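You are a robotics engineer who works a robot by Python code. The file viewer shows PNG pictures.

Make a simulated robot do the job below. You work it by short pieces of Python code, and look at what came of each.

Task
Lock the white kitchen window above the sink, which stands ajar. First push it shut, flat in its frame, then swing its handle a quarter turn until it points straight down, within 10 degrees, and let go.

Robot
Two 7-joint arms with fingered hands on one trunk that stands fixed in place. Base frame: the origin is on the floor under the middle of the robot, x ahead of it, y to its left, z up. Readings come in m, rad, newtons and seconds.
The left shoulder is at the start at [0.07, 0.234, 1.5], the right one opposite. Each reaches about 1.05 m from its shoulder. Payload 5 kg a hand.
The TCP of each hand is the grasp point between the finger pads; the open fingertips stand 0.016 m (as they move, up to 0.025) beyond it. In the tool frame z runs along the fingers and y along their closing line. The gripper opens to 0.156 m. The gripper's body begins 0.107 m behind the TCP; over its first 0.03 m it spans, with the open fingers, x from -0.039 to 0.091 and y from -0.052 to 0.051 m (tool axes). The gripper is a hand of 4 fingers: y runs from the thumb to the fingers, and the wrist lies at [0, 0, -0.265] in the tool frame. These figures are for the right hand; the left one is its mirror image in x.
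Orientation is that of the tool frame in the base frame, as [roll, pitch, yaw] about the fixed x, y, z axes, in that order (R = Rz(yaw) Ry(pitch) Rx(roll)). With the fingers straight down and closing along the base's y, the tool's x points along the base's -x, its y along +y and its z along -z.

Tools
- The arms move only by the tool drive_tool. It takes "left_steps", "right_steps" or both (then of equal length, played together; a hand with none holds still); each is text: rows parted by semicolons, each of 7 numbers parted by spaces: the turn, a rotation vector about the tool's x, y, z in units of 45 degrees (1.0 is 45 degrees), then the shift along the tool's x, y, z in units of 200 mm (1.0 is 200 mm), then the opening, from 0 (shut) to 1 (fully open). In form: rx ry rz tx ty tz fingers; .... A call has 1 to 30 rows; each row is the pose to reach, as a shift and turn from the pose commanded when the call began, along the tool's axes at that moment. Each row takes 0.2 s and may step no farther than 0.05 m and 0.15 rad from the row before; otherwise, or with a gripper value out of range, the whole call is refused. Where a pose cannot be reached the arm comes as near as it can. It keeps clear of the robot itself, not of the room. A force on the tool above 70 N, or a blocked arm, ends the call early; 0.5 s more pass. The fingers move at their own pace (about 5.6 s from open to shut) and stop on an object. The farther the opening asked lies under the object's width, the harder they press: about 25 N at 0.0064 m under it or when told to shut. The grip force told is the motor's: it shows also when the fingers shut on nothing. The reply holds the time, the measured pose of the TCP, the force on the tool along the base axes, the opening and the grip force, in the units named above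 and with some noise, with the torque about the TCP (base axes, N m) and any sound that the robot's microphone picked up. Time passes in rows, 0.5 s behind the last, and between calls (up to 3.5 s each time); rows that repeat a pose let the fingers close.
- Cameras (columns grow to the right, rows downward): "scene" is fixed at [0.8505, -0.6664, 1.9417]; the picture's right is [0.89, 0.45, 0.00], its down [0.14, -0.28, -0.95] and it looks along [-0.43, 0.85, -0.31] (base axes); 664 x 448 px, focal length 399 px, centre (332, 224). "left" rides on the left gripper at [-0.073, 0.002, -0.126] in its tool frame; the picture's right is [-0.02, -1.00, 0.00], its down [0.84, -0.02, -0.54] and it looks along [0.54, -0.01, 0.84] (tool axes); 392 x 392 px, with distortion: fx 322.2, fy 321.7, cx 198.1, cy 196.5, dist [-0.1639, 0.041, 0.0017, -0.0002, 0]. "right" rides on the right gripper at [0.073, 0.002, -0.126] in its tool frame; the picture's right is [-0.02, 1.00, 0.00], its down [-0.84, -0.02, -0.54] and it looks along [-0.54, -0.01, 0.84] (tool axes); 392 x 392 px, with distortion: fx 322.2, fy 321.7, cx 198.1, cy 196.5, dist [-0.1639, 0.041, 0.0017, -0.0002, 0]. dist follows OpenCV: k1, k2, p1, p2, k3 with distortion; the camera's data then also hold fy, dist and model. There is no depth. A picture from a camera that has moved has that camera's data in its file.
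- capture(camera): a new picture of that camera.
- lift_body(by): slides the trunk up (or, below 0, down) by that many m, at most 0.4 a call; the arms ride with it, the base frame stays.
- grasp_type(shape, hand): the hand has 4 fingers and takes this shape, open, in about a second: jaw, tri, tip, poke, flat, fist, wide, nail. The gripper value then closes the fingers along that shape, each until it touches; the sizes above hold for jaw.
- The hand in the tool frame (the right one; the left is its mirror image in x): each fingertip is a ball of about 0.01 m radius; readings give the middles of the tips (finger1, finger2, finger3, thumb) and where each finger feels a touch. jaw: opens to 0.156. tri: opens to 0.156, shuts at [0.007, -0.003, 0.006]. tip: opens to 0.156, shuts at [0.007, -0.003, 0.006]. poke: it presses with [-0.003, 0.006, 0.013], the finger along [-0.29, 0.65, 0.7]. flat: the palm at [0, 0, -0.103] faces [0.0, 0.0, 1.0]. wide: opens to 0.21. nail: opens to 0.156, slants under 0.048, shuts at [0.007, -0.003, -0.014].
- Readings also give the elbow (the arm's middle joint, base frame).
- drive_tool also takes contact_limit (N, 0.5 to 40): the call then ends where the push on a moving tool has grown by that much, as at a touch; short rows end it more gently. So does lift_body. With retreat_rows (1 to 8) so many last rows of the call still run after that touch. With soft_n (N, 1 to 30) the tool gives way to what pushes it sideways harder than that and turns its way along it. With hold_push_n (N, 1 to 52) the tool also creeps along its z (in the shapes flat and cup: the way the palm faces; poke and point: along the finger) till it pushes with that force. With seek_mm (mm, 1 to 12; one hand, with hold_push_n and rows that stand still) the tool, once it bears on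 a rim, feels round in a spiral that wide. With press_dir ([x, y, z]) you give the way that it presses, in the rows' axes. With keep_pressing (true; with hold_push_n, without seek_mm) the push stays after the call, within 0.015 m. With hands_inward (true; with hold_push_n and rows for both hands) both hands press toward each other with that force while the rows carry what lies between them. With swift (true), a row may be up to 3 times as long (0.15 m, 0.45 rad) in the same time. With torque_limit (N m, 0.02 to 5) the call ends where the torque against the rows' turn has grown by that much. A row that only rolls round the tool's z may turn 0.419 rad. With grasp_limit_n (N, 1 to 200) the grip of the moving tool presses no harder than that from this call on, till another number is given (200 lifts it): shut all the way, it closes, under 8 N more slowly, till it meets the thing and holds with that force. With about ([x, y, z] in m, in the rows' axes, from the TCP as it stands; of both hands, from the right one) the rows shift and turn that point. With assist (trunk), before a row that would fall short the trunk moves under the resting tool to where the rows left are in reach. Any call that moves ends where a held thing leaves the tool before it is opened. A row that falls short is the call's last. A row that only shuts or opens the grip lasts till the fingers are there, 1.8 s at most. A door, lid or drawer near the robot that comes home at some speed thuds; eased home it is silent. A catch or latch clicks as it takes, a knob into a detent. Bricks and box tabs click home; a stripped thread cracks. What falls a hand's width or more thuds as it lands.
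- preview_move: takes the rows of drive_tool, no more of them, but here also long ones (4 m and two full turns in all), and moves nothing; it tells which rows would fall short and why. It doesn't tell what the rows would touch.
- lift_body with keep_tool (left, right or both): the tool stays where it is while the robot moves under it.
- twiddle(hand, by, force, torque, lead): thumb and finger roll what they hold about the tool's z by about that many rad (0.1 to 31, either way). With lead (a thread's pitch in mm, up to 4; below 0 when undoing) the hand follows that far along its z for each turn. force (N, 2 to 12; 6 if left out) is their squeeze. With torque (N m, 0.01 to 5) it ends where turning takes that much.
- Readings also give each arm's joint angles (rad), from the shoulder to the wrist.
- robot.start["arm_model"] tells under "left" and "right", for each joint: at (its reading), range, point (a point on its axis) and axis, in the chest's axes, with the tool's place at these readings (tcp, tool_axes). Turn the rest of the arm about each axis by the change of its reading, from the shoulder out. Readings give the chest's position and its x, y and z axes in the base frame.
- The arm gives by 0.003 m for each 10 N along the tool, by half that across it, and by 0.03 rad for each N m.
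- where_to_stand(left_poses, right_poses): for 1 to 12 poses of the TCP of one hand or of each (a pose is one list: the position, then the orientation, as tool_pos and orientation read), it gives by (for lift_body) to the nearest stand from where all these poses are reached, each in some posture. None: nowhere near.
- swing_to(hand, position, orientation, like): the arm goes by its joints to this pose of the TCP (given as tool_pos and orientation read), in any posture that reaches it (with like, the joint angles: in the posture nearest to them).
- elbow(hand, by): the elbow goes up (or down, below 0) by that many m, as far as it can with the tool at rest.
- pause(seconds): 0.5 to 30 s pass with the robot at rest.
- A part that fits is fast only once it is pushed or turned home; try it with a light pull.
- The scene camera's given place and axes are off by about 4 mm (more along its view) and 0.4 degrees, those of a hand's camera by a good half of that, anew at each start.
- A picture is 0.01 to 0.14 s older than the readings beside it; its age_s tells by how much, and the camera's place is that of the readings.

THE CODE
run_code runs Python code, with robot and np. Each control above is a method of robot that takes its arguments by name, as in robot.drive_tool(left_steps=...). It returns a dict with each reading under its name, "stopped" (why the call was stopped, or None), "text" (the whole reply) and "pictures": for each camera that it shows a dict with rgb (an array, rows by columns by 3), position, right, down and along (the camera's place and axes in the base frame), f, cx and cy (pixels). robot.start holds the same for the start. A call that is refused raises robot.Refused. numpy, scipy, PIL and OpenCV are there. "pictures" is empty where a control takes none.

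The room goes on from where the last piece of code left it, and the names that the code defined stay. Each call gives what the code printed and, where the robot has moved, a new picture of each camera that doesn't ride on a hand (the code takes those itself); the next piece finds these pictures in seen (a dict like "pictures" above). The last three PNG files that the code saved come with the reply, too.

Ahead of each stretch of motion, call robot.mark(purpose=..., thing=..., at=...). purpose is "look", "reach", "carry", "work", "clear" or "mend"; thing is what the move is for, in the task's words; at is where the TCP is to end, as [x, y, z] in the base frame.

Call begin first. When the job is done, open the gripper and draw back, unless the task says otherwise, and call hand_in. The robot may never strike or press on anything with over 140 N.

Request:
begin()

```text
The code runs in /workdir/runs/start0.
time: 0.0
left_tool_pos: [0.1778, 0.555, 1.5002]
left_orientation: [3.14, -0.001, 3.141]
left_force: [-0.3, 0.4, -1.0]
left_torque: [-0.02, 0.03, -0.01]
left_opening: 0.1561
left_grip_force: 0.0
left_shape: jaw
left_fingertips: [[-0.0225, 0.0881, 0.0061], [0.0215, 0.0886, 0.0064], [0.0215, -0.0887, 0.0055], [-0.0218, -0.0881, 0.006]]
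left_joint angles: [1.723, -0.03, 0.82, 2.293, 0.908, 1.99, 2.243]
left_elbow: [0.4159, 0.2497, 1.5772]
right_tool_pos: [0.3772, -0.234, 1.3838]
right_orientation: [3.141, 0.001, 3.14]
right_force: [-0.2, 0.4, 0.4]
right_torque: [0.01, -0.03, -0.03]
right_opening: 0.1559
right_grip_force: 0.0
right_shape: jaw
right_fingertips: [[0.0221, 0.0868, 0.0058], [-0.0215, 0.087, 0.0061], [-0.0221, -0.087, 0.0049], [0.0226, -0.0869, 0.0055]]
right_joint angles: [0.08, 2.035, 0.227, 2.285, -1.021, 1.489, 2.299]
right_elbow: [0.0883, -0.5431, 1.6675]
trunk travel left (down, up): [-0.886, 0.054]
chest position: [0.0007, 0.0006, 1.4996]
chest axes: [[1.0, 0.0, -0.0001], [0.0, 1.0, 0.0], [0.0001, 0.0, 1.0]]
at 0 s; pictures: scene
```

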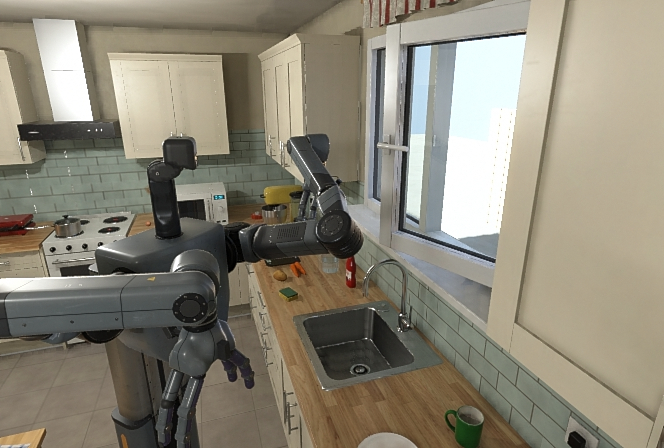

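```python
from PIL import Image
import cv2, json
print(robot.start.keys())
p=robot.start['pictures']['scene']
print({k:v for k,v in p.items() if k!='rgb'})
Image.fromarray(p['rgb']).resize((1992,1344),Image.LANCZOS).save('s0.png')
for c in ['left','right']:
    r=robot.capture(camera=c)
    q=r['pictures'][c]
    print({k:v for k,v in q.items() if k!='rgb'})
    Image.fromarray(q['rgb']).resize((784,784),Image.LANCZOS).save(c+'0.png')
print(robot.start['arm_model'])
```

```text
dict_keys(['stopped', 'text', 'time', 'left_tool_pos', 'left_orientation', 'left_force', 'left_torque', 'left_opening', 'left_grip_force', 'left_shape', 'left_fingertips', 'left_joint angles', 'left_elbow', 'right_tool_pos', 'right_orientation', 'right_force', 'right_torque', 'right_opening', 'right_grip_force', 'right_shape', 'right_fingertips', 'right_joint angles', 'right_elbow', 'trunk travel left (down, up)', 'chest position', 'chest axes', 'pictures', 'arm_model'])
{'position': array([ 0.8505, -0.6664,  1.9417]), 'right': array([0.8928, 0.4504, 0.    ]), 'down': array([ 0.1405, -0.2785, -0.9501]), 'along': array([-0.4279,  0.8483, -0.3119]), 'f': 398.6, 'cx': 332.0, 'cy': 224.0, 'age_s': 0.03}
{'position': array([0.2502, 0.5583, 1.6266]), 'right': array([ 2.480e-02, -9.997e-01,  4.000e-04]), 'down': array([-0.8378, -0.0206,  0.5456]), 'along': array([-0.5455, -0.0139, -0.8381]), 'f': 322.2, 'cx': 198.1, 'cy': 196.5, 'fy': 321.7, 'dist': array([-0.1639,  0.041 ,  0.0017, -0.0002,  0.    ]), 'model': 'radial', 'age_s': 0.022}
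{'position': array([ 0.3052, -0.2309,  1.5094]), 'right': array([ 2.550e-02,  9.997e-01, -3.000e-04]), 'down': array([ 0.8382, -0.0212,  0.5449]), 'along': array([ 0.5446, -0.0141, -0.8385]), 'f': 322.2, 'cx': 198.1, 'cy': 196.5, 'fy': 321.7, 'dist': array([-0.1639,  0.041 ,  0.0017, -0.0002,  0.    ]), 'model': 'radial', 'age_s': 0.034}
{'left': {'at': [1.72299, -0.0295, 0.82065, 2.29371, 0.90844, 1.99037, 2.24205], 'range': [[-1.15192, 2.96706], [-0.40143, 2.56563], [-2.56563, 2.56563], [0.03491, 2.51327], [-2.86234, 2.86234], [-2.00713, 2.00713], [-3.00197, 3.00197]], 'point': [[0.0698, 0.157, 0.0001], [0.0698, 0.2336, 0.0001], [0.174, 0.2305, 0.0161], [0.4143, 0.2473, 0.0756], [0.3402, 0.3392, 0.1491], [0.1768, 0.5555, 0.2662], [0.1768, 0.5555, 0.2112]], 'axis': [[0.0, -1.0, 0.0], [-0.1517, 0.0, 0.9884], [-0.988, 0.0295, -0.1517], [-0.1309, -0.6814, 0.7201], [0.7152, -0.5679, -0.4074], [-0.6219, -0.7831, -0.0001], [0.0, 0.0, 1.0]], 'slides': [False, False, False, False, False, False, False], 'tcp': [0.1768, 0.5555, 0.0016], 'tool_axes': [[-1.0, -0.0001, 0.0], [-0.0001, 1.0, 0.0], [0.0, 0.0, -1.0]]}, 'right': {'at': [0.08081, 2.0354, 0.22724, 2.28429, -1.02119, 1.48911, 2.29808], 'range': [[-1.15192, 2.96706], [-0.40143, 2.56563], [-2.56563, 2.56563], [0.03491, 2.51327], [-2.86234, 2.86234], [-2.00713, 2.00713], [-3.00197, 3.00197]], 'point': [[0.0698, -0.157, 0.0001], [0.0698, -0.2336, 0.0001], [0.066, -0.3278, 0.0472], [0.0885, -0.5444, 0.1662], [0.2089, -0.475, 0.1723], [0.3782, -0.2342, 0.1491], [0.3782, -0.2341, 0.0941]], 'axis': [[0.0, -1.0, 0.0], [-0.9967, 0.0, -0.0808], [-0.0362, -0.894, 0.4466], [-0.2949, 0.4365, 0.85], [0.7456, 0.6614, -0.081], [-0.6636, 0.7481, 0.0001], [0.0005, 0.0005, -1.0]], 'slides': [False, False, False, False, False, False, False], 'tcp':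 [0.3783, -0.234, -0.1156], 'tool_axes': [[-1.0, 0.0016, -0.0005], [0.0016, 1.0, 0.0005], [0.0005, 0.0005, -1.0]]}}
at 0 s; pictures: s0.png, left0.png, right0.png
```

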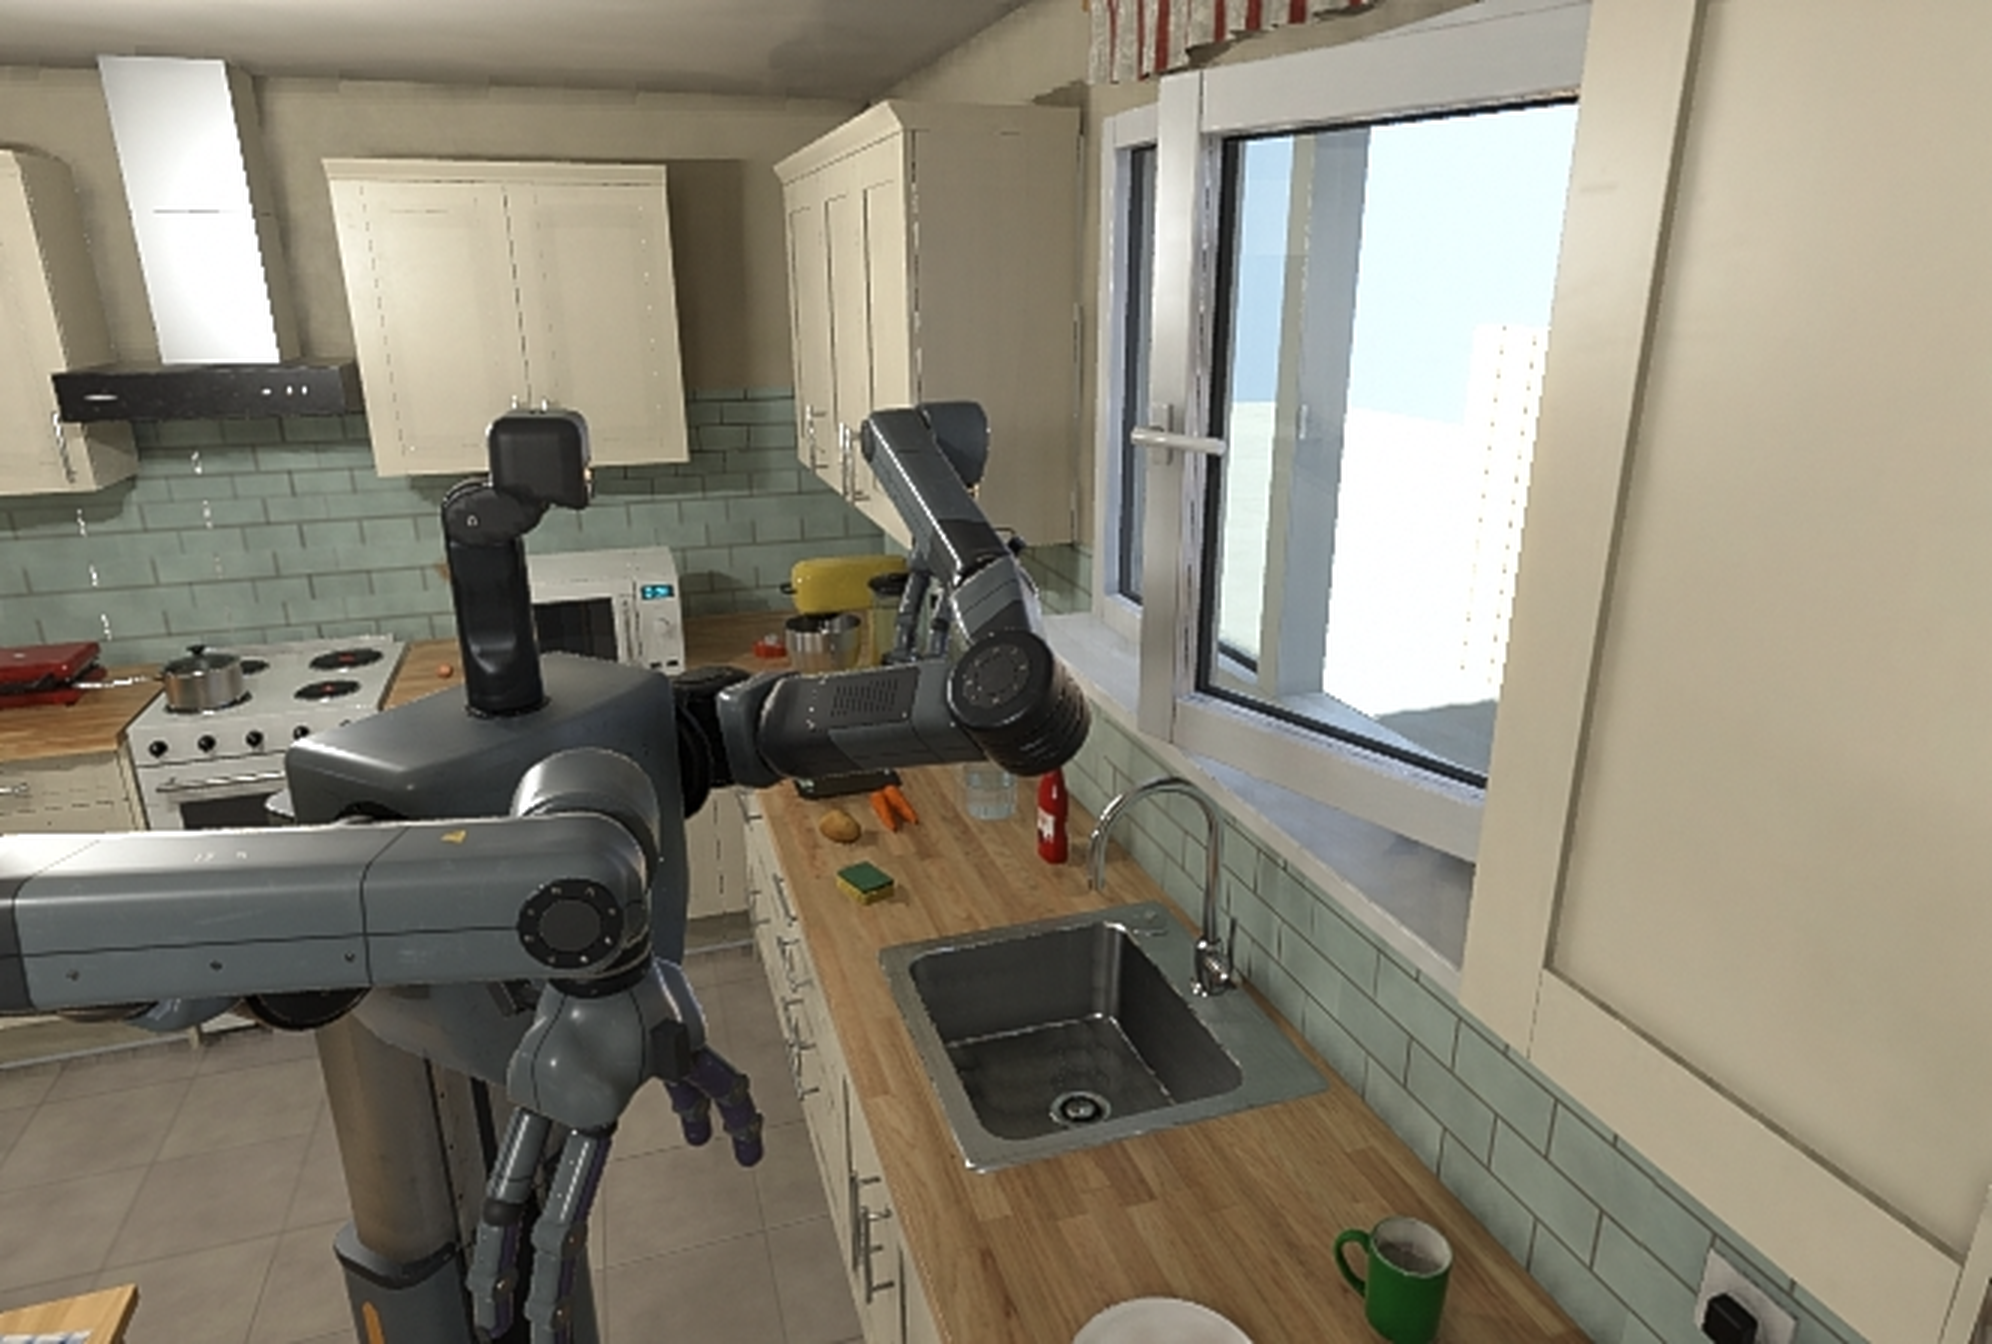

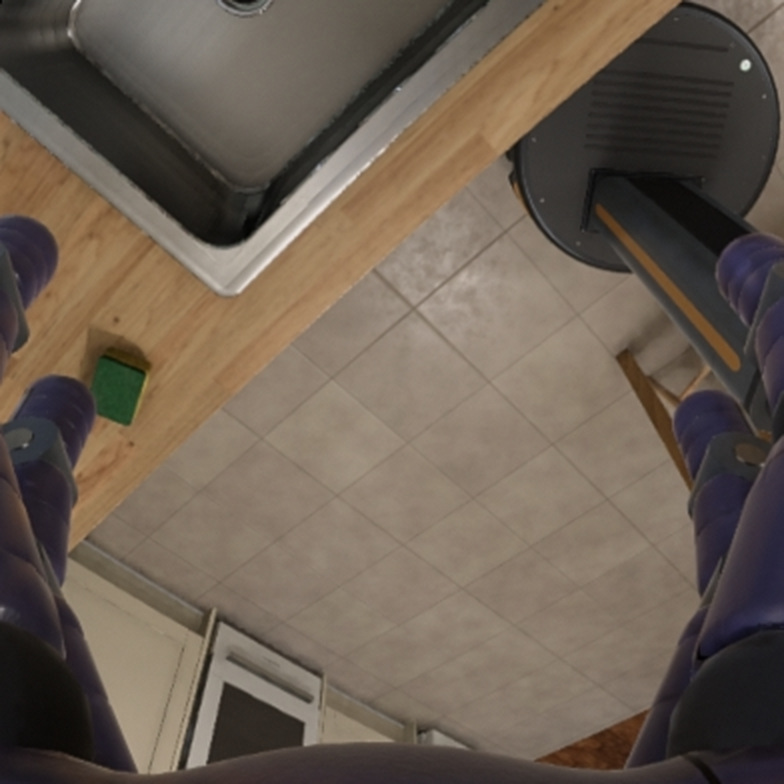

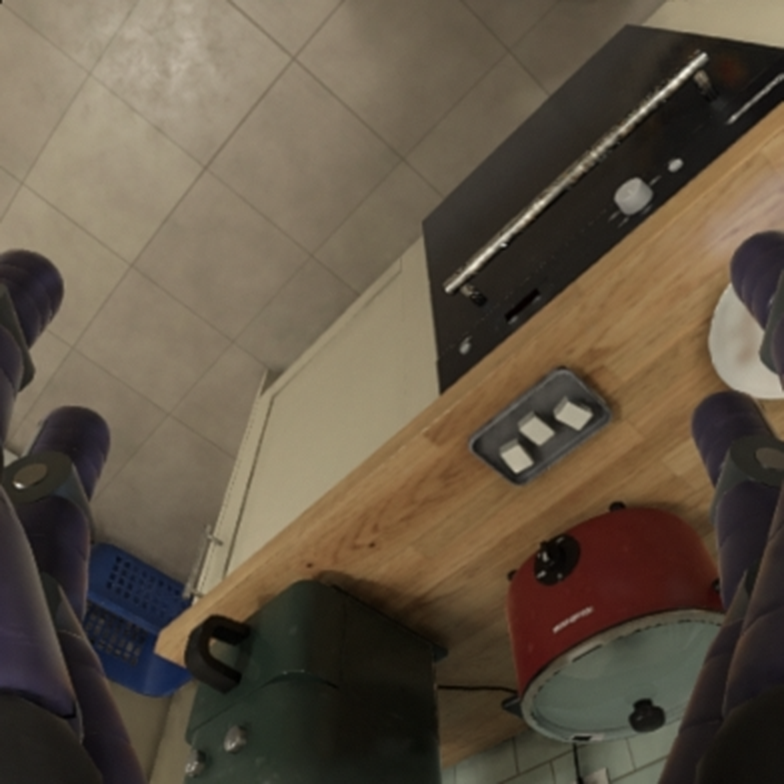

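```python
S=robot.start['pictures']['scene']
ims=[robot.capture(camera='scene')['pictures']['scene']['rgb'].astype(float) for i in range(8)]
Savg=np.mean(ims,0).astype(np.uint8)
L0=robot.capture(camera='left')['pictures']['left']
R0=robot.capture(camera='right')['pictures']['right']
from PIL import ImageDraw
def crop(rgb,x0,y0,x1,y1,k,name,step=10,grid=True):
    im=Image.fromarray(rgb[y0:y1,x0:x1]).resize(((x1-x0)*k,(y1-y0)*k),Image.BICUBIC)
    d=ImageDraw.Draw(im)
    if grid:
        for x in range((x0//step+1)*step,x1,step):
            d.line([((x-x0)*k,0),((x-x0)*k,8)],fill='red'); d.text(((x-x0)*k+2,8),str(x),fill='red')
        for y in range((y0//step+1)*step,y1,step):
            d.line([(0,(y-y0)*k),(8,(y-y0)*k)],fill='red'); d.text((10,(y-y0)*k-4),str(y),fill='red')
    im.save(name)
crop(Savg,350,110,450,190,12,'a.png')
crop(Savg,340,0,560,340,4,'b.png',20)
crop(Savg,240,240,520,448,5,'c.png',20)
```

```text
at 0 s; pictures: a.png, b.png, c.png
```

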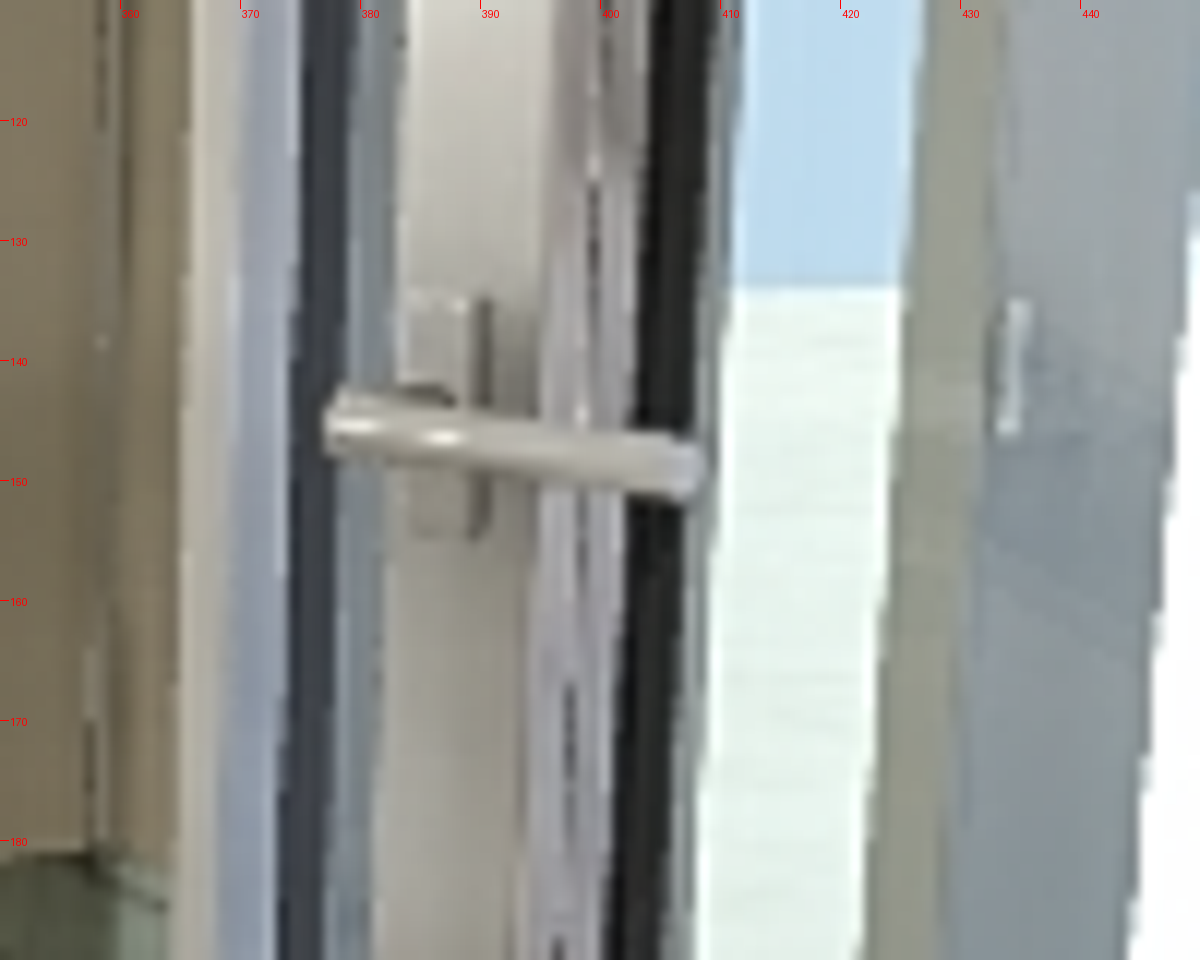

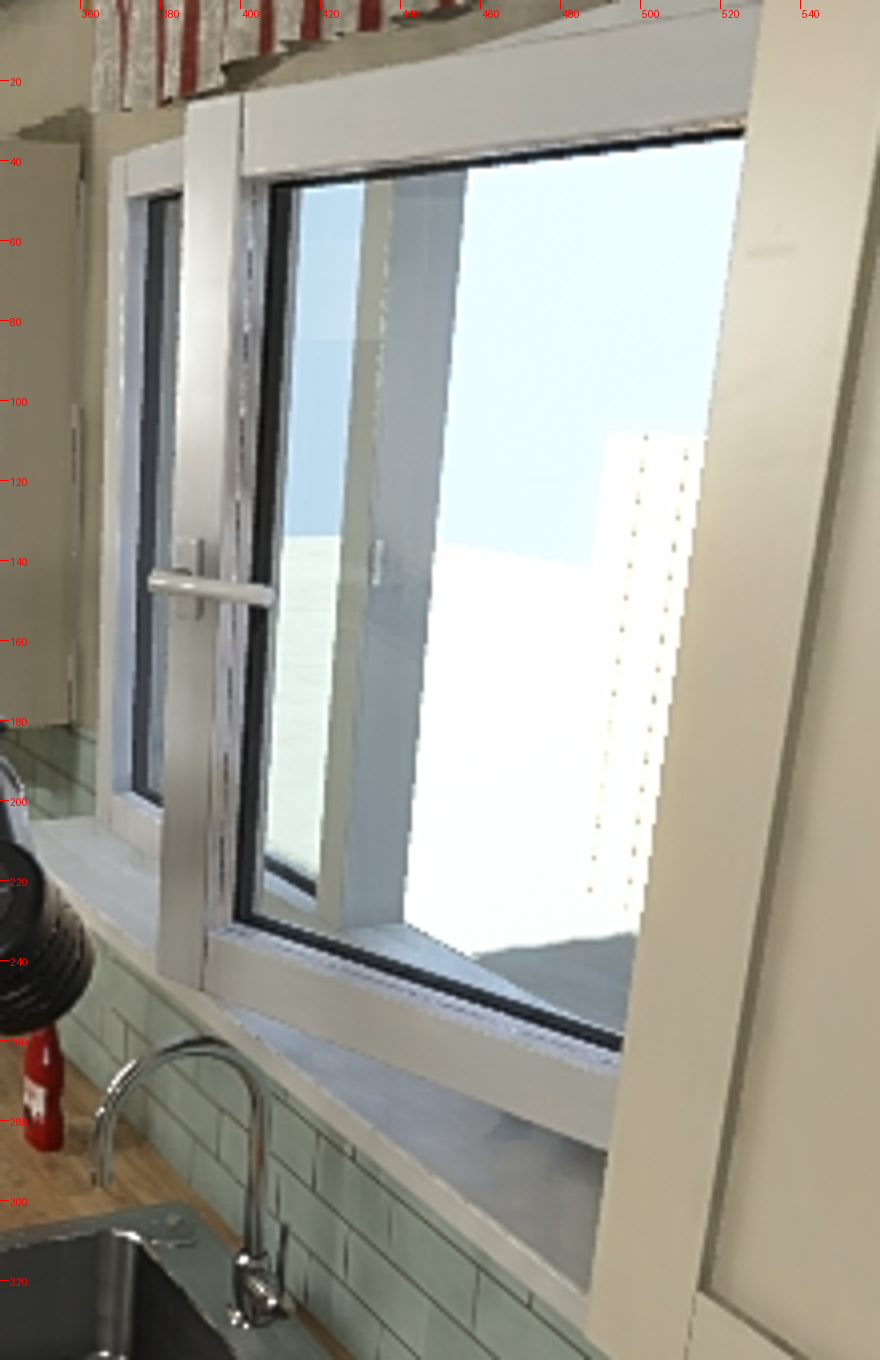

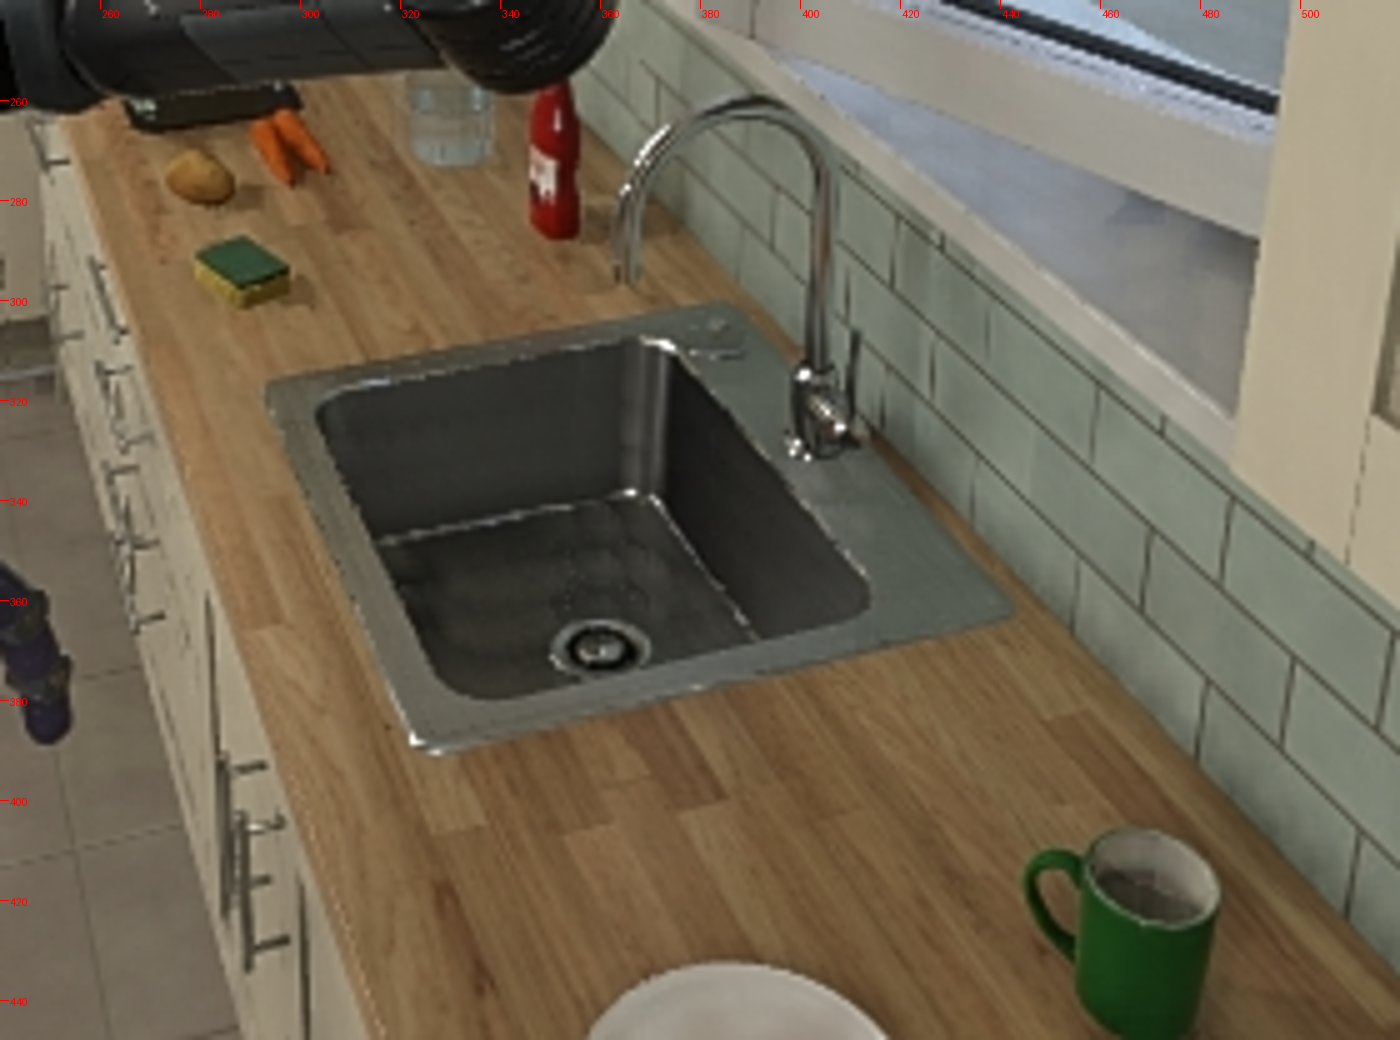

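```python
def ray(c,u,v):
    if 'dist' in c:
        K=np.array([[c['f'],0,c['cx']],[0,c['fy'],c['cy']],[0,0,1]])
        x,y=cv2.undistortPointsIter(np.array([[[u,v]]],float),K,np.array(c['dist']),None,None,(3,50,1e-9))[0,0]
    else:
        x,y=(u-c['cx'])/c['f'],(v-c['cy'])/c['f']
    d=c['along']+x*c['right']+y*c['down']
    return np.array(c['position']),d/np.linalg.norm(d)
def proj(c,P):
    P=np.atleast_2d(P)-c['position']
    x=P@c['right']/(P@c['along']); y=P@c['down']/(P@c['along'])
    if 'dist' in c:
        k1,k2,p1,p2,k3=c['dist']; r2=x*x+y*y; f=1+k1*r2+k2*r2*r2
        x,y=x*f+2*p1*x*y+p2*(r2+2*x*x), y*f+p1*(r2+2*y*y)+2*p2*x*y
    return np.c_[c['cx']+c['f']*x,c['cy']+c.get('fy',c['f'])*y]
def tri(*rays):
    A=np.zeros((3,3));b=np.zeros(3)
    for o,d in rays:
        M=np.eye(3)-np.outer(d,d);A+=M;b+=M@o
    P=np.linalg.solve(A,b)
    return P,[float(np.linalg.norm(np.cross(P-o,d))) for o,d in rays]
def onz(r,z):
    o,d=r; return o+d*(z-o[2])/d[2]
def onpl(r,n,c):
    o,d=r; return o+d*(c-o@n)/(d@n)
np.set_printoptions(precision=4,suppress=True)
print(tri(ray(S,293,316.5),ray(L0,114,148)))
print(tri(ray(S,288.5,292),ray(L0,59,195)))
def hdir(c,a,b):
    n=np.cross(ray(c,*a)[1],ray(c,*b)[1]); d=np.cross(n,[0,0,1]); d/=np.linalg.norm(d); return d,np.degrees(np.arctan2(d[1],d[0]))
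print('counter front',hdir(S,(252,266),(315,448)))
print('counter back',hdir(S,(358,268),(520,440)))
print('L counter front',hdir(L0,(35,275),(338,3)))
print('R counter front',hdir(R0,(80,315),(392,51)))
print('sash bottom',hdir(S,(391,247.5),(491.5,288)))
print('sash top',hdir(S,(400.5,23.5),(520,0.5)))
print('sash top inner',hdir(S,(400.5,44.3),(526,29)))
```

```text
(array([-0.0752,  0.7531,  0.9199]), [0.0005784478866137861, 0.0005784478866138133])
(array([-0.1957,  0.9049,  0.9505]), [0.0017784041120271373, 0.0017784041120272943])
counter front (array([-0.7096,  0.7046,  0.    ]), np.float64(135.20114269195238))
counter back (array([-0.7078,  0.7064,  0.    ]), np.float64(135.0600838492993))
L counter front (array([-0.7046,  0.7096,  0.    ]), np.float64(134.80021840186018))
R counter front (array([ 0.706 , -0.7082,  0.    ]), np.float64(-45.08746977388688))
sash bottom (array([-0.9022,  0.4313,  0.    ]), np.float64(154.44843795218995))
sash top (array([ 0.8807, -0.4736,  0.    ]), np.float64(-28.268643222489423))
sash top inner (array([ 0.9073, -0.4204,  0.    ]), np.float64(-24.860882433250513))
at 0 s; pictures: none, as the robot has not moved
```

```python
N=np.array([1,1,0])/2**.5; T=np.array([-1,1,0])/2**.5; Z=np.array([0,0,1.])
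W=np.array([N,T,Z])
rm=lambda P:W@P
bs=lambda q:W.T@np.array(q,float)
print('cam',rm(S['position']))
print('counter front',rm(onz(ray(S,315,448),.918)),'back',rm(onz(ray(S,520,440),.918)),rm(onz(ray(S,358,268),.918)))
print('tap base',rm(onz(ray(S,404,329),.92)))
nw=rm(onz(ray(S,520,440),.918))[0]
for name,px in dict(sill_under=(487,334),sill_under2=(400,264),sill_edge=(487,323),tile_top=(363,185),cab_bottom=(358,181)).items():
    print(name,[rm(onpl(ray(S,*px),N,nw+dn)) for dn in(0,-.02,-0.04)])
for name,px in dict(hub=(380,145),tip=(408,149),plate=(387,145),sash_bl=(379.5,244),sash_tl=(386.5,25),keeper=(434,141),fr_tl=(368,39),fr_bl=(364,205),mull_b=(425,232)).items():
    print(name)
    for n in(.7,.8,.85,.9,.95,1.0,1.05,1.1,1.15): print('   ',rm(onpl(ray(S,*px),N,n)))
```

```text
cam [ 0.1302 -1.0726  1.9417]
counter front [ 0.3746 -0.1658  0.918 ] back [ 0.9875 -0.3367  0.918 ] [0.986  1.0135 0.918 ]
tap base [0.9355 0.3229 0.92  ]
sill_under [array([ 0.9875, -0.1358,  1.1723]), array([ 0.9675, -0.1577,  1.1903]), array([ 0.9475, -0.1795,  1.2082])]
sill_under2 [array([0.9875, 0.49  , 1.165 ]), array([0.9675, 0.4535, 1.1831]), array([0.9475, 0.417 , 1.2013])]
sill_edge [array([ 0.9875, -0.1288,  1.2105]), array([ 0.9675, -0.1508,  1.2276]), array([ 0.9475, -0.1729,  1.2446])]
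tile_top [array([0.9875, 0.9701, 1.4487]), array([0.9675, 0.9224, 1.4602]), array([0.9475, 0.8748, 1.4717])]
cab_bottom [array([0.9875, 1.0465, 1.4562]), array([0.9675, 0.997 , 1.4675]), array([0.9475, 0.9476, 1.4788])]
hub
    [0.7    0.1483 1.7783]
    [0.8    0.3626 1.7496]
    [0.85   0.4697 1.7353]
    [0.9    0.5769 1.7209]
    [0.95   0.684  1.7066]
    [1.     0.7911 1.6923]
    [1.05   0.8983 1.6779]
    [1.1    1.0054 1.6636]
    [1.15   1.1125 1.6492]
tip
    [ 0.7    -0.0419  1.789 ]
    [0.8    0.139  1.7622]
    [0.85   0.2295 1.7488]
    [0.9    0.3199 1.7354]
    [0.95   0.4104 1.722 ]
    [1.     0.5008 1.7086]
    [1.05   0.5912 1.6952]
    [1.1    0.6817 1.6818]
    [1.15   0.7721 1.6684]
plate
    [0.7    0.0959 1.7844]
    [0.8    0.3009 1.7568]
    [0.85   0.4034 1.743 ]
    [0.9    0.506  1.7292]
    [0.95   0.6085 1.7154]
    [1.     0.711  1.7015]
    [1.05   0.8136 1.6877]
    [1.1    0.9161 1.6739]
    [1.15   1.0186 1.6601]
sash_bl
    [0.7    0.122  1.4365]
    [0.8    0.3317 1.3478]
    [0.85   0.4365 1.3035]
    [0.9    0.5414 1.2592]
    [0.95   0.6462 1.2148]
    [1.     0.751  1.1705]
    [1.05   0.8558 1.1262]
    [1.1    0.9607 1.0818]
    [1.15   1.0655 1.0375]
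sash_tl
    [0.7    0.1339 2.1362]
    [0.8    0.3457 2.1703]
    [0.85   0.4515 2.1874]
    [0.9    0.5574 2.2045]
    [0.95   0.6633 2.2216]
    [1.     0.7691 2.2386]
    [1.05   0.875  2.2557]
    [1.1    0.9809 2.2728]
    [1.15   1.0867 2.2898]
keeper
    [ 0.7    -0.1741  1.8258]
    [ 0.8    -0.0164  1.8054]
    [0.85   0.0625 1.7953]
    [0.9    0.1413 1.7851]
    [0.95   0.2202 1.7749]
    [1.     0.299  1.7647]
    [1.05   0.3778 1.7546]
    [1.1    0.4567 1.7444]
    [1.15   0.5355 1.7342]
fr_tl
    [0.7    0.2732 2.1134]
    [0.8    0.5094 2.1435]
    [0.85   0.6275 2.1586]
    [0.9    0.7456 2.1737]
    [0.95   0.8637 2.1887]
    [1.     0.9818 2.2038]
    [1.05   1.0999 2.2189]
    [1.1    1.218  2.2339]
    [1.15  1.336 2.249]
fr_bl
    [0.7    0.2706 1.54  ]
    [0.8    0.5063 1.4695]
    [0.85   0.6242 1.4342]
    [0.9   0.742 1.399]
    [0.95   0.8599 1.3637]
    [1.     0.9777 1.3285]
    [1.05   1.0956 1.2932]
    [1.1    1.2135 1.258 ]
    [1.15   1.3313 1.2227]
mull_b
    [ 0.7    -0.1648  1.5769]
    [ 0.8    -0.0055  1.5128]
    [0.85   0.0741 1.4808]
    [0.9    0.1538 1.4488]
    [0.95   0.2334 1.4168]
    [1.     0.3131 1.3848]
    [1.05   0.3927 1.3528]
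    [1.1    0.4724 1.3207]
    [1.15   0.552  1.2887]
at 0 s; pictures: none, as the robot has not moved
```

```python
from scipy.spatial.transform import Rotation as Rot, Slerp
def pose(r,h='left'):
    return np.array(r[h+'_tool_pos']),Rot.from_euler('xyz',r[h+'_orientation']).as_matrix()
def Rtool(az,roll=0,pitch=0):
    a=np.radians(az); z=np.array([np.cos(a),np.sin(a),0]); y=Z; x=np.cross(y,z)
    return np.c_[x,y,z]@Rot.from_euler('x',-pitch,degrees=True).as_matrix()@Rot.from_euler('z',roll,degrees=True).as_matrix()
def rows(p0,R0_,poses):
    out=[]
    for p,R,g in poses:
        rv=Rot.from_matrix(R0_.T@R).as_rotvec()/(np.pi/4); t=R0_.T@(p-p0)/0.2
        out.append(' '.join('%.5f'%v for v in [*rv,*t,g]))
    return '; '.join(out)
eul=lambda R:list(Rot.from_matrix(R).as_euler('xyz'))
p0,Rs=pose(robot.start)
g=bs([.87,.40,1.737]); Rg=Rtool(64.5); pre=g-0.14*Rg[:,2]
gc=bs([1.06,.45,1.737]); ge=bs([1.06,.52,1.667])
ps=[(pre,Rg,.5),(g,Rg,.5),(gc,Rtool(45),.5),(bs([1.06,.47,1.687]),Rtool(45,45),.5),(ge,Rtool(45,90),.5)]
print(robot.where_to_stand(left_poses=[list(map(float,[*p,*eul(R)])) for p,R,_ in ps])['text'])
r=robot.preview_move(left_steps=rows(p0,Rs,ps)); print(r)
```

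```text
solution.py:74: UserWarning: Gimbal lock detected. Setting third angle to zero since it is not possible to uniquely determine all angles.
by: 0.0
{'stopped': None, 'text': 'every row is in reach\nleft fingertips at the last pose, as now bent (base frame): [[0.447, 1.06, 1.646], [0.447, 1.06, 1.69], [0.322, 1.185, 1.689], [0.322, 1.185, 1.645]]', 'every row is in reach': '', 'left fingertips at the last pose, as now bent (base frame)': [[0.447, 1.06, 1.646], [0.447, 1.06, 1.69], [0.322, 1.185, 1.689], [0.322, 1.185, 1.645]], 'pictures': {}}
at 0 s; pictures: scene
```

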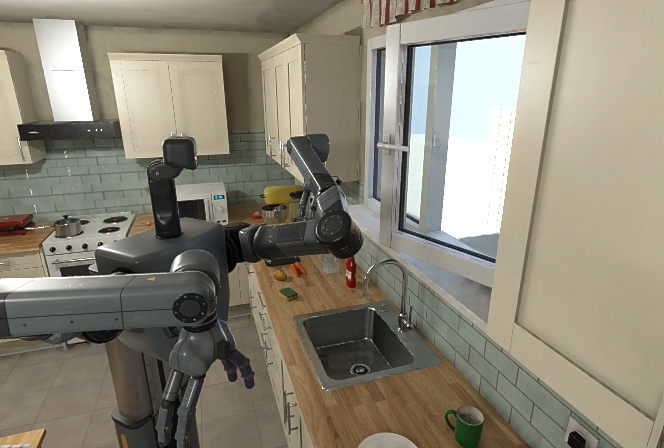

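```python
AM=robot.start['arm_model']['left']
def fk(q,chest=np.array([0.0007,0.0006,1.4996])):
    R=np.eye(3);t=np.zeros(3);pts=[];axs=[]
    for i in range(7):
        a=np.array(AM['axis'][i]);a=a/np.linalg.norm(a);c=np.array(AM['point'][i])
        pts.append(R@c+t+chest);axs.append(R@a)
        Ri=Rot.from_rotvec(a*(q[i]-AM['at'][i])).as_matrix()
        t=t+R@(c-Ri@c);R=R@Ri
    return R@np.array(AM['tcp'])+t+chest,R@np.array(AM['tool_axes']).T,np.array(pts),np.array(axs)
rng=np.array(AM['range'])
def ik(q,p,R):
    q=np.array(q,float)
    for _ in range(100):
        P,Rr,pts,axs=fk(q)
        e=np.r_[p-P,Rot.from_matrix(R@Rr.T).as_rotvec()]
        if np.linalg.norm(e)<1e-4:break
        J=np.r_[np.cross(axs,P-pts).T,axs.T]
        q=np.clip(q+J.T@np.linalg.solve(J@J.T+1e-4*np.eye(6),e),rng[:,0],rng[:,1])
    return q,np.linalg.norm(e)
def ease(n):
    s=np.arange(1,n+1)/n; return 0.5*s+0.5*(3*s*s-2*s**3)
def path(pa,Ra,ga,pb,Rb,gb,n,piv=np.zeros(3)):
    sl=Slerp([0,1],Rot.from_matrix([Ra,Rb])); out=[]
    wa,wb=pa+Ra@piv,pb+Rb@piv
    for s in ease(n):
        s=min(s,1);R=sl(s).as_matrix(); out.append((wa+(wb-wa)*s-R@piv,R,ga+(gb-ga)*s))
    return out
P1=path(p0,Rs,1,pre,Rg,.45,16,np.array([0,0,-.2]))
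q=robot.start['left_joint angles']
allp=P1+path(pre,Rg,0,g,Rg,0,3)+path(g,Rg,0,gc,Rtool(45),0,4)+path(gc,Rtool(45),0,ge,Rtool(45,90),0,4)
for p,R,_ in allp:
    q,e=ik(q,p,R); pts=fk(q)[2]; print(rm(p).round(2),q.round(2),round(e,4),'elbow',rm(pts[3]).round(2),'wrist',rm(pts[5]).round(2))
print(robot.preview_move(left_steps=rows(p0,Rs,allp))['text'])
```

```text
[0.53 0.27 1.5 ] [ 1.72 -0.03  0.82  2.31  0.97  1.96  2.25] 0.0 elbow [ 0.47 -0.12  1.57] wrist [0.52 0.26 1.77]
[0.54 0.28 1.51] [ 1.71 -0.04  0.82  2.32  1.04  1.92  2.25] 0.0 elbow [ 0.47 -0.12  1.57] wrist [0.51 0.26 1.77]
[0.56 0.29 1.51] [ 1.71 -0.04  0.83  2.33  1.12  1.88  2.25] 0.0 elbow [ 0.47 -0.12  1.57] wrist [0.51 0.26 1.77]
[0.58 0.3  1.52] [ 1.7  -0.04  0.83  2.34  1.22  1.83  2.25] 0.0 elbow [ 0.47 -0.12  1.57] wrist [0.51 0.26 1.77]
[0.6  0.31 1.53] [ 1.7  -0.05  0.85  2.36  1.33  1.77  2.24] 0.0 elbow [ 0.47 -0.12  1.57] wrist [0.5  0.26 1.77]
[0.62 0.32 1.54] [ 1.7  -0.06  0.86  2.37  1.44  1.7   2.23] 0.0 elbow [ 0.46 -0.13  1.57] wrist [0.5  0.26 1.77]
[0.64 0.33 1.56] [ 1.7  -0.06  0.88  2.39  1.56  1.64  2.21] 0.0 elbow [ 0.46 -0.13  1.57] wrist [0.5  0.26 1.77]
[0.66 0.34 1.58] [ 1.7  -0.07  0.9   2.4   1.69  1.57  2.18] 0.0 elbow [ 0.46 -0.13  1.56] wrist [0.49 0.26 1.76]
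[0.68 0.35 1.6 ] [ 1.7  -0.08  0.93  2.4   1.82  1.51  2.14] 0.0 elbow [ 0.46 -0.13  1.56] wrist [0.49 0.26 1.76]
[0.69 0.35 1.62] [ 1.7  -0.08  0.96  2.41  1.95  1.45  2.1 ] 0.0 elbow [ 0.46 -0.13  1.56] wrist [0.49 0.26 1.76]
[0.71 0.36 1.64] [ 1.7  -0.09  0.99  2.41  2.09  1.39  2.05] 0.0 elbow [ 0.46 -0.13  1.56] wrist [0.49 0.26 1.75]
[0.72 0.36 1.67] [ 1.7  -0.09  1.01  2.4   2.22  1.35  2.  ] 0.0 elbow [ 0.46 -0.13  1.56] wrist [0.49 0.26 1.75]
[0.73 0.36 1.69] [ 1.7  -0.08  1.04  2.4   2.34  1.32  1.94] 0.0 elbow [ 0.46 -0.13  1.56] wrist [0.49 0.26 1.75]
[0.73 0.36 1.71] [ 1.7  -0.08  1.06  2.39  2.45  1.3   1.9 ] 0.0 elbow [ 0.46 -0.13  1.56] wrist [0.49 0.26 1.74]
[0.74 0.35 1.72] [ 1.69 -0.07  1.08  2.38  2.55  1.28  1.86] 0.0 elbow [ 0.46 -0.13  1.56] wrist [0.49 0.26 1.74]
[0.74 0.35 1.74] [ 1.69 -0.07  1.09  2.37  2.62  1.27  1.82] 0.0 elbow [ 0.47 -0.13  1.56] wrist [0.49 0.26 1.74]
[0.78 0.37 1.74] [ 1.7  -0.01  1.14  2.26  2.66  1.21  1.83] 0.0 elbow [ 0.48 -0.11  1.56] wrist [0.53 0.28 1.74]
[0.83 0.39 1.74] [1.72 0.07 1.19 2.1  2.71 1.13 1.83] 0.0 elbow [ 0.5  -0.09  1.56] wrist [0.58 0.3  1.74]
[0.87 0.4  1.74] [1.73 0.14 1.22 1.98 2.73 1.06 1.84] 0.0 elbow [ 0.51 -0.07  1.56] wrist [0.62 0.31 1.74]
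[0.91 0.41 1.74] [1.76 0.23 1.25 1.84 2.77 1.08 1.81] 0.0 elbow [ 0.52 -0.04  1.57] wrist [0.65 0.34 1.74]
[0.96 0.42 1.74] [1.82 0.37 1.28 1.61 2.8  1.09 1.78] 0.0 elbow [0.54 0.01 1.59] wrist [0.7  0.38 1.74]
[1.02 0.44 1.74] [1.88 0.53 1.31 1.33 2.82 1.07 1.75] 0.0 elbow [0.55 0.07 1.6 ] wrist [0.76 0.42 1.74]
[1.06 0.45 1.74] [1.94 0.67 1.31 1.09 2.81 1.04 1.74] 0.0 elbow [0.55 0.12 1.6 ] wrist [0.8  0.45 1.74]
[1.06 0.46 1.72] [1.89 0.71 1.31 1.07 2.86 1.05 1.43] 0.0001 elbow [0.56 0.13 1.58] wrist [0.8  0.46 1.72]
[1.06 0.48 1.7 ] [1.9  0.75 1.36 1.04 2.86 1.05 0.91] 0.0001 elbow [0.56 0.15 1.58] wrist [0.8  0.48 1.7 ]
[1.06 0.51 1.68] [1.91 0.8  1.4  1.   2.86 1.04 0.39] 0.0001 elbow [0.56 0.16 1.58] wrist [0.8  0.51 1.68]
[1.06 0.52 1.67] [1.92 0.83 1.43 0.97 2.86 1.04 0.04] 0.0001 elbow [0.55 0.17 1.58] wrist [0.8  0.52 1.67]
every row is in reach
left fingertips at the last pose, as now bent (base frame): [[0.447, 1.06, 1.646], [0.447, 1.06, 1.69], [0.322, 1.185, 1.689], [0.322, 1.185, 1.645]]
at 0 s; pictures: scene
```

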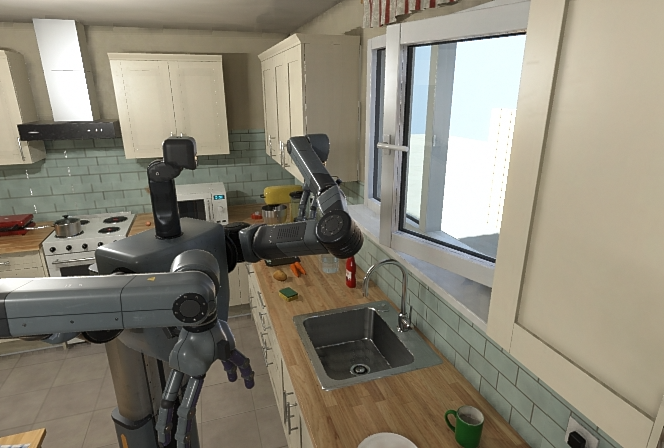

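```python
robot.mark(purpose='reach',thing='window handle',at=[float(v) for v in pre])
r=robot.drive_tool(left_steps=rows(p0,Rs,P1)); print(r['text'])
cp,cR=pre.copy(),Rg.copy()
def grab(c,n=5):
    ps=[robot.capture(camera=c)['pictures'][c] for i in range(n)]
    o=dict(ps[-1]); o['rgb']=np.mean([p['rgb'].astype(float) for p in ps],0).astype(np.uint8)
    for k in['position','right','down','along']: o[k]=np.mean([p[k] for p in ps],0)
    return o
L1=grab('left'); crop(L1['rgb'],0,0,392,392,3,'a.png',20)
```

```text
time: 3.7
left_tool_pos: [0.2725, 0.774, 1.7389]
left_orientation: [1.574, 0.001, 2.693]
left_force: [0.6, 0.8, 0.3]
left_torque: [0.03, 0.01, 0.04]
left_opening: 0.0616
left_grip_force: 0.3
left_shape: jaw
left_fingertips: [[-0.0219, 0.0381, 0.0053], [0.0218, 0.0375, 0.0051], [0.0225, -0.0382, 0.0054], [-0.022, -0.0396, 0.0049]]
left_joint angles: [1.806, -0.14, 1.138, 2.367, 2.585, 1.197, 1.724]
left_elbow: [0.4047, 0.215, 1.5967]
right_tool_pos: [0.3773, -0.2337, 1.3838]
right_orientation: [3.141, 0.001, 3.14]
right_force: [-0.4, 0.4, 0.8]
right_torque: [0.02, 0.0, 0.0]
right_opening: 0.1559
right_grip_force: 0.0
right_shape: jaw
right_fingertips: [[0.0221, 0.0868, 0.0058], [-0.0215, 0.087, 0.0061], [-0.0221, -0.087, 0.0049], [0.0226, -0.0869, 0.0055]]
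right_joint angles: [0.08, 2.035, 0.227, 2.285, -1.021, 1.489, 2.299]
right_elbow: [0.0883, -0.5431, 1.6675]
left joints allow a turn about the tool's z of: [5.236, -1.222]
trunk travel left (down, up): [-0.886, 0.054]
chest position: [0.0006, 0.0009, 1.4999]
chest axes: [[1.0, 0.0, -0.0001], [0.0, 1.0, -0.0002], [0.0001, 0.0002, 1.0]]
at 4 s; pictures: scene, a.png
```

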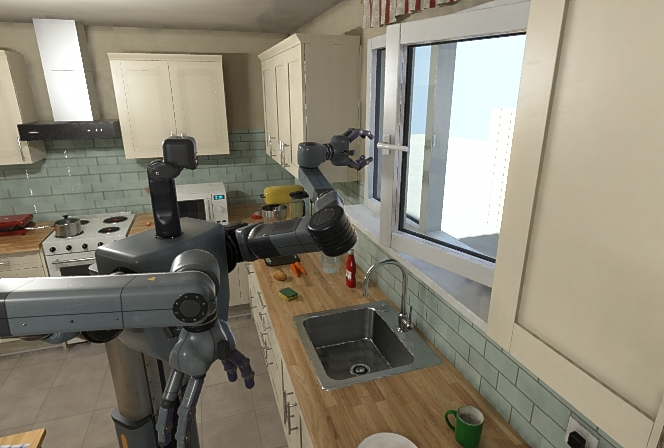

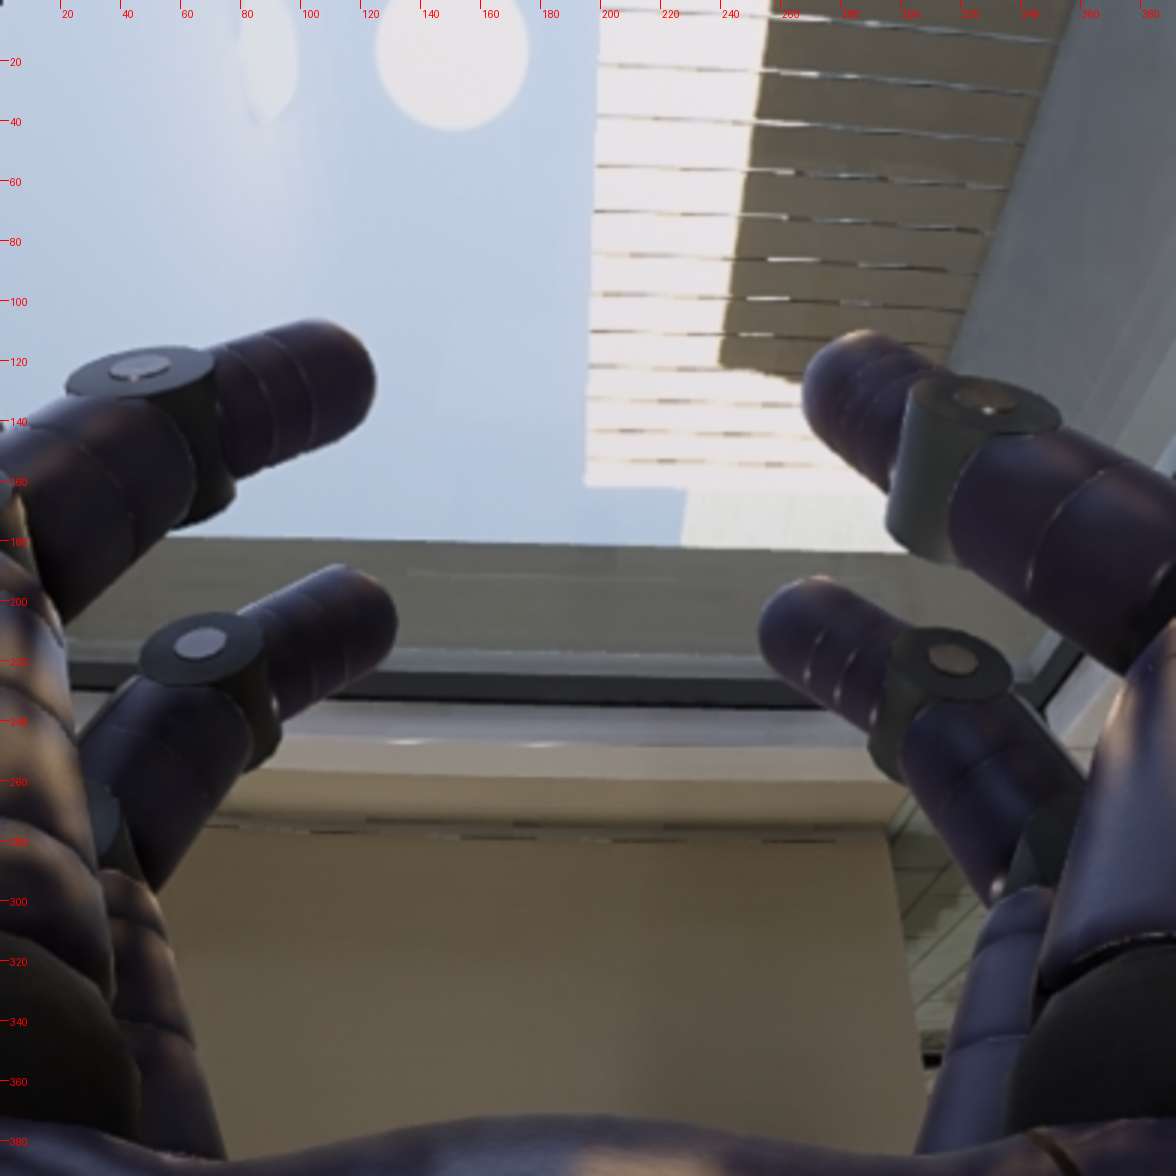

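```python
S1=grab('scene',8)
crop(S1['rgb'],300,100,450,200,8,'b.png',10)
print('cam',rm(L1['position']))
def tri2(r1,r2):
    (o1,d1),(o2,d2)=r1,r2
    s=np.linalg.solve(np.c_[d1[:2],-d2[:2]],(o2-o1)[:2]); return rm(o1+s[0]*d1),rm(o2+s[1]*d2)
print('frame outer front edge',tri2(ray(S1,365.5,140),ray(L1,200,259.5)))
print('frame inner front edge',tri2(ray(S1,369.5,140),ray(L1,200,248.5)))
print('gasket',tri2(ray(S1,374.2,140),ray(L1,200,235)))
print('cab corner',tri2(ray(S1,358,181),ray(L1,296,277)))
d=np.abs(S1['rgb'].astype(int)-Savg).max(2)
Image.fromarray(np.clip(d*5,0,255).astype(np.uint8)).resize((1328,896)).save('c.png')
```

```text
cam [0.6457 0.244  1.7388]
frame outer front edge (array([0.9273, 0.8087, 1.7178]), array([0.9273, 0.8087, 1.7232]))
frame inner front edge (array([0.9399, 0.7874, 1.7196]), array([0.9399, 0.7874, 1.7239]))
gasket (array([0.9524, 0.7583, 1.7222]), array([0.9524, 0.7583, 1.7248]))
cab corner (array([0.8824, 0.7868, 1.5157]), array([0.8824, 0.7868, 1.5471]))
at 4 s; pictures: b.png, c.png
```

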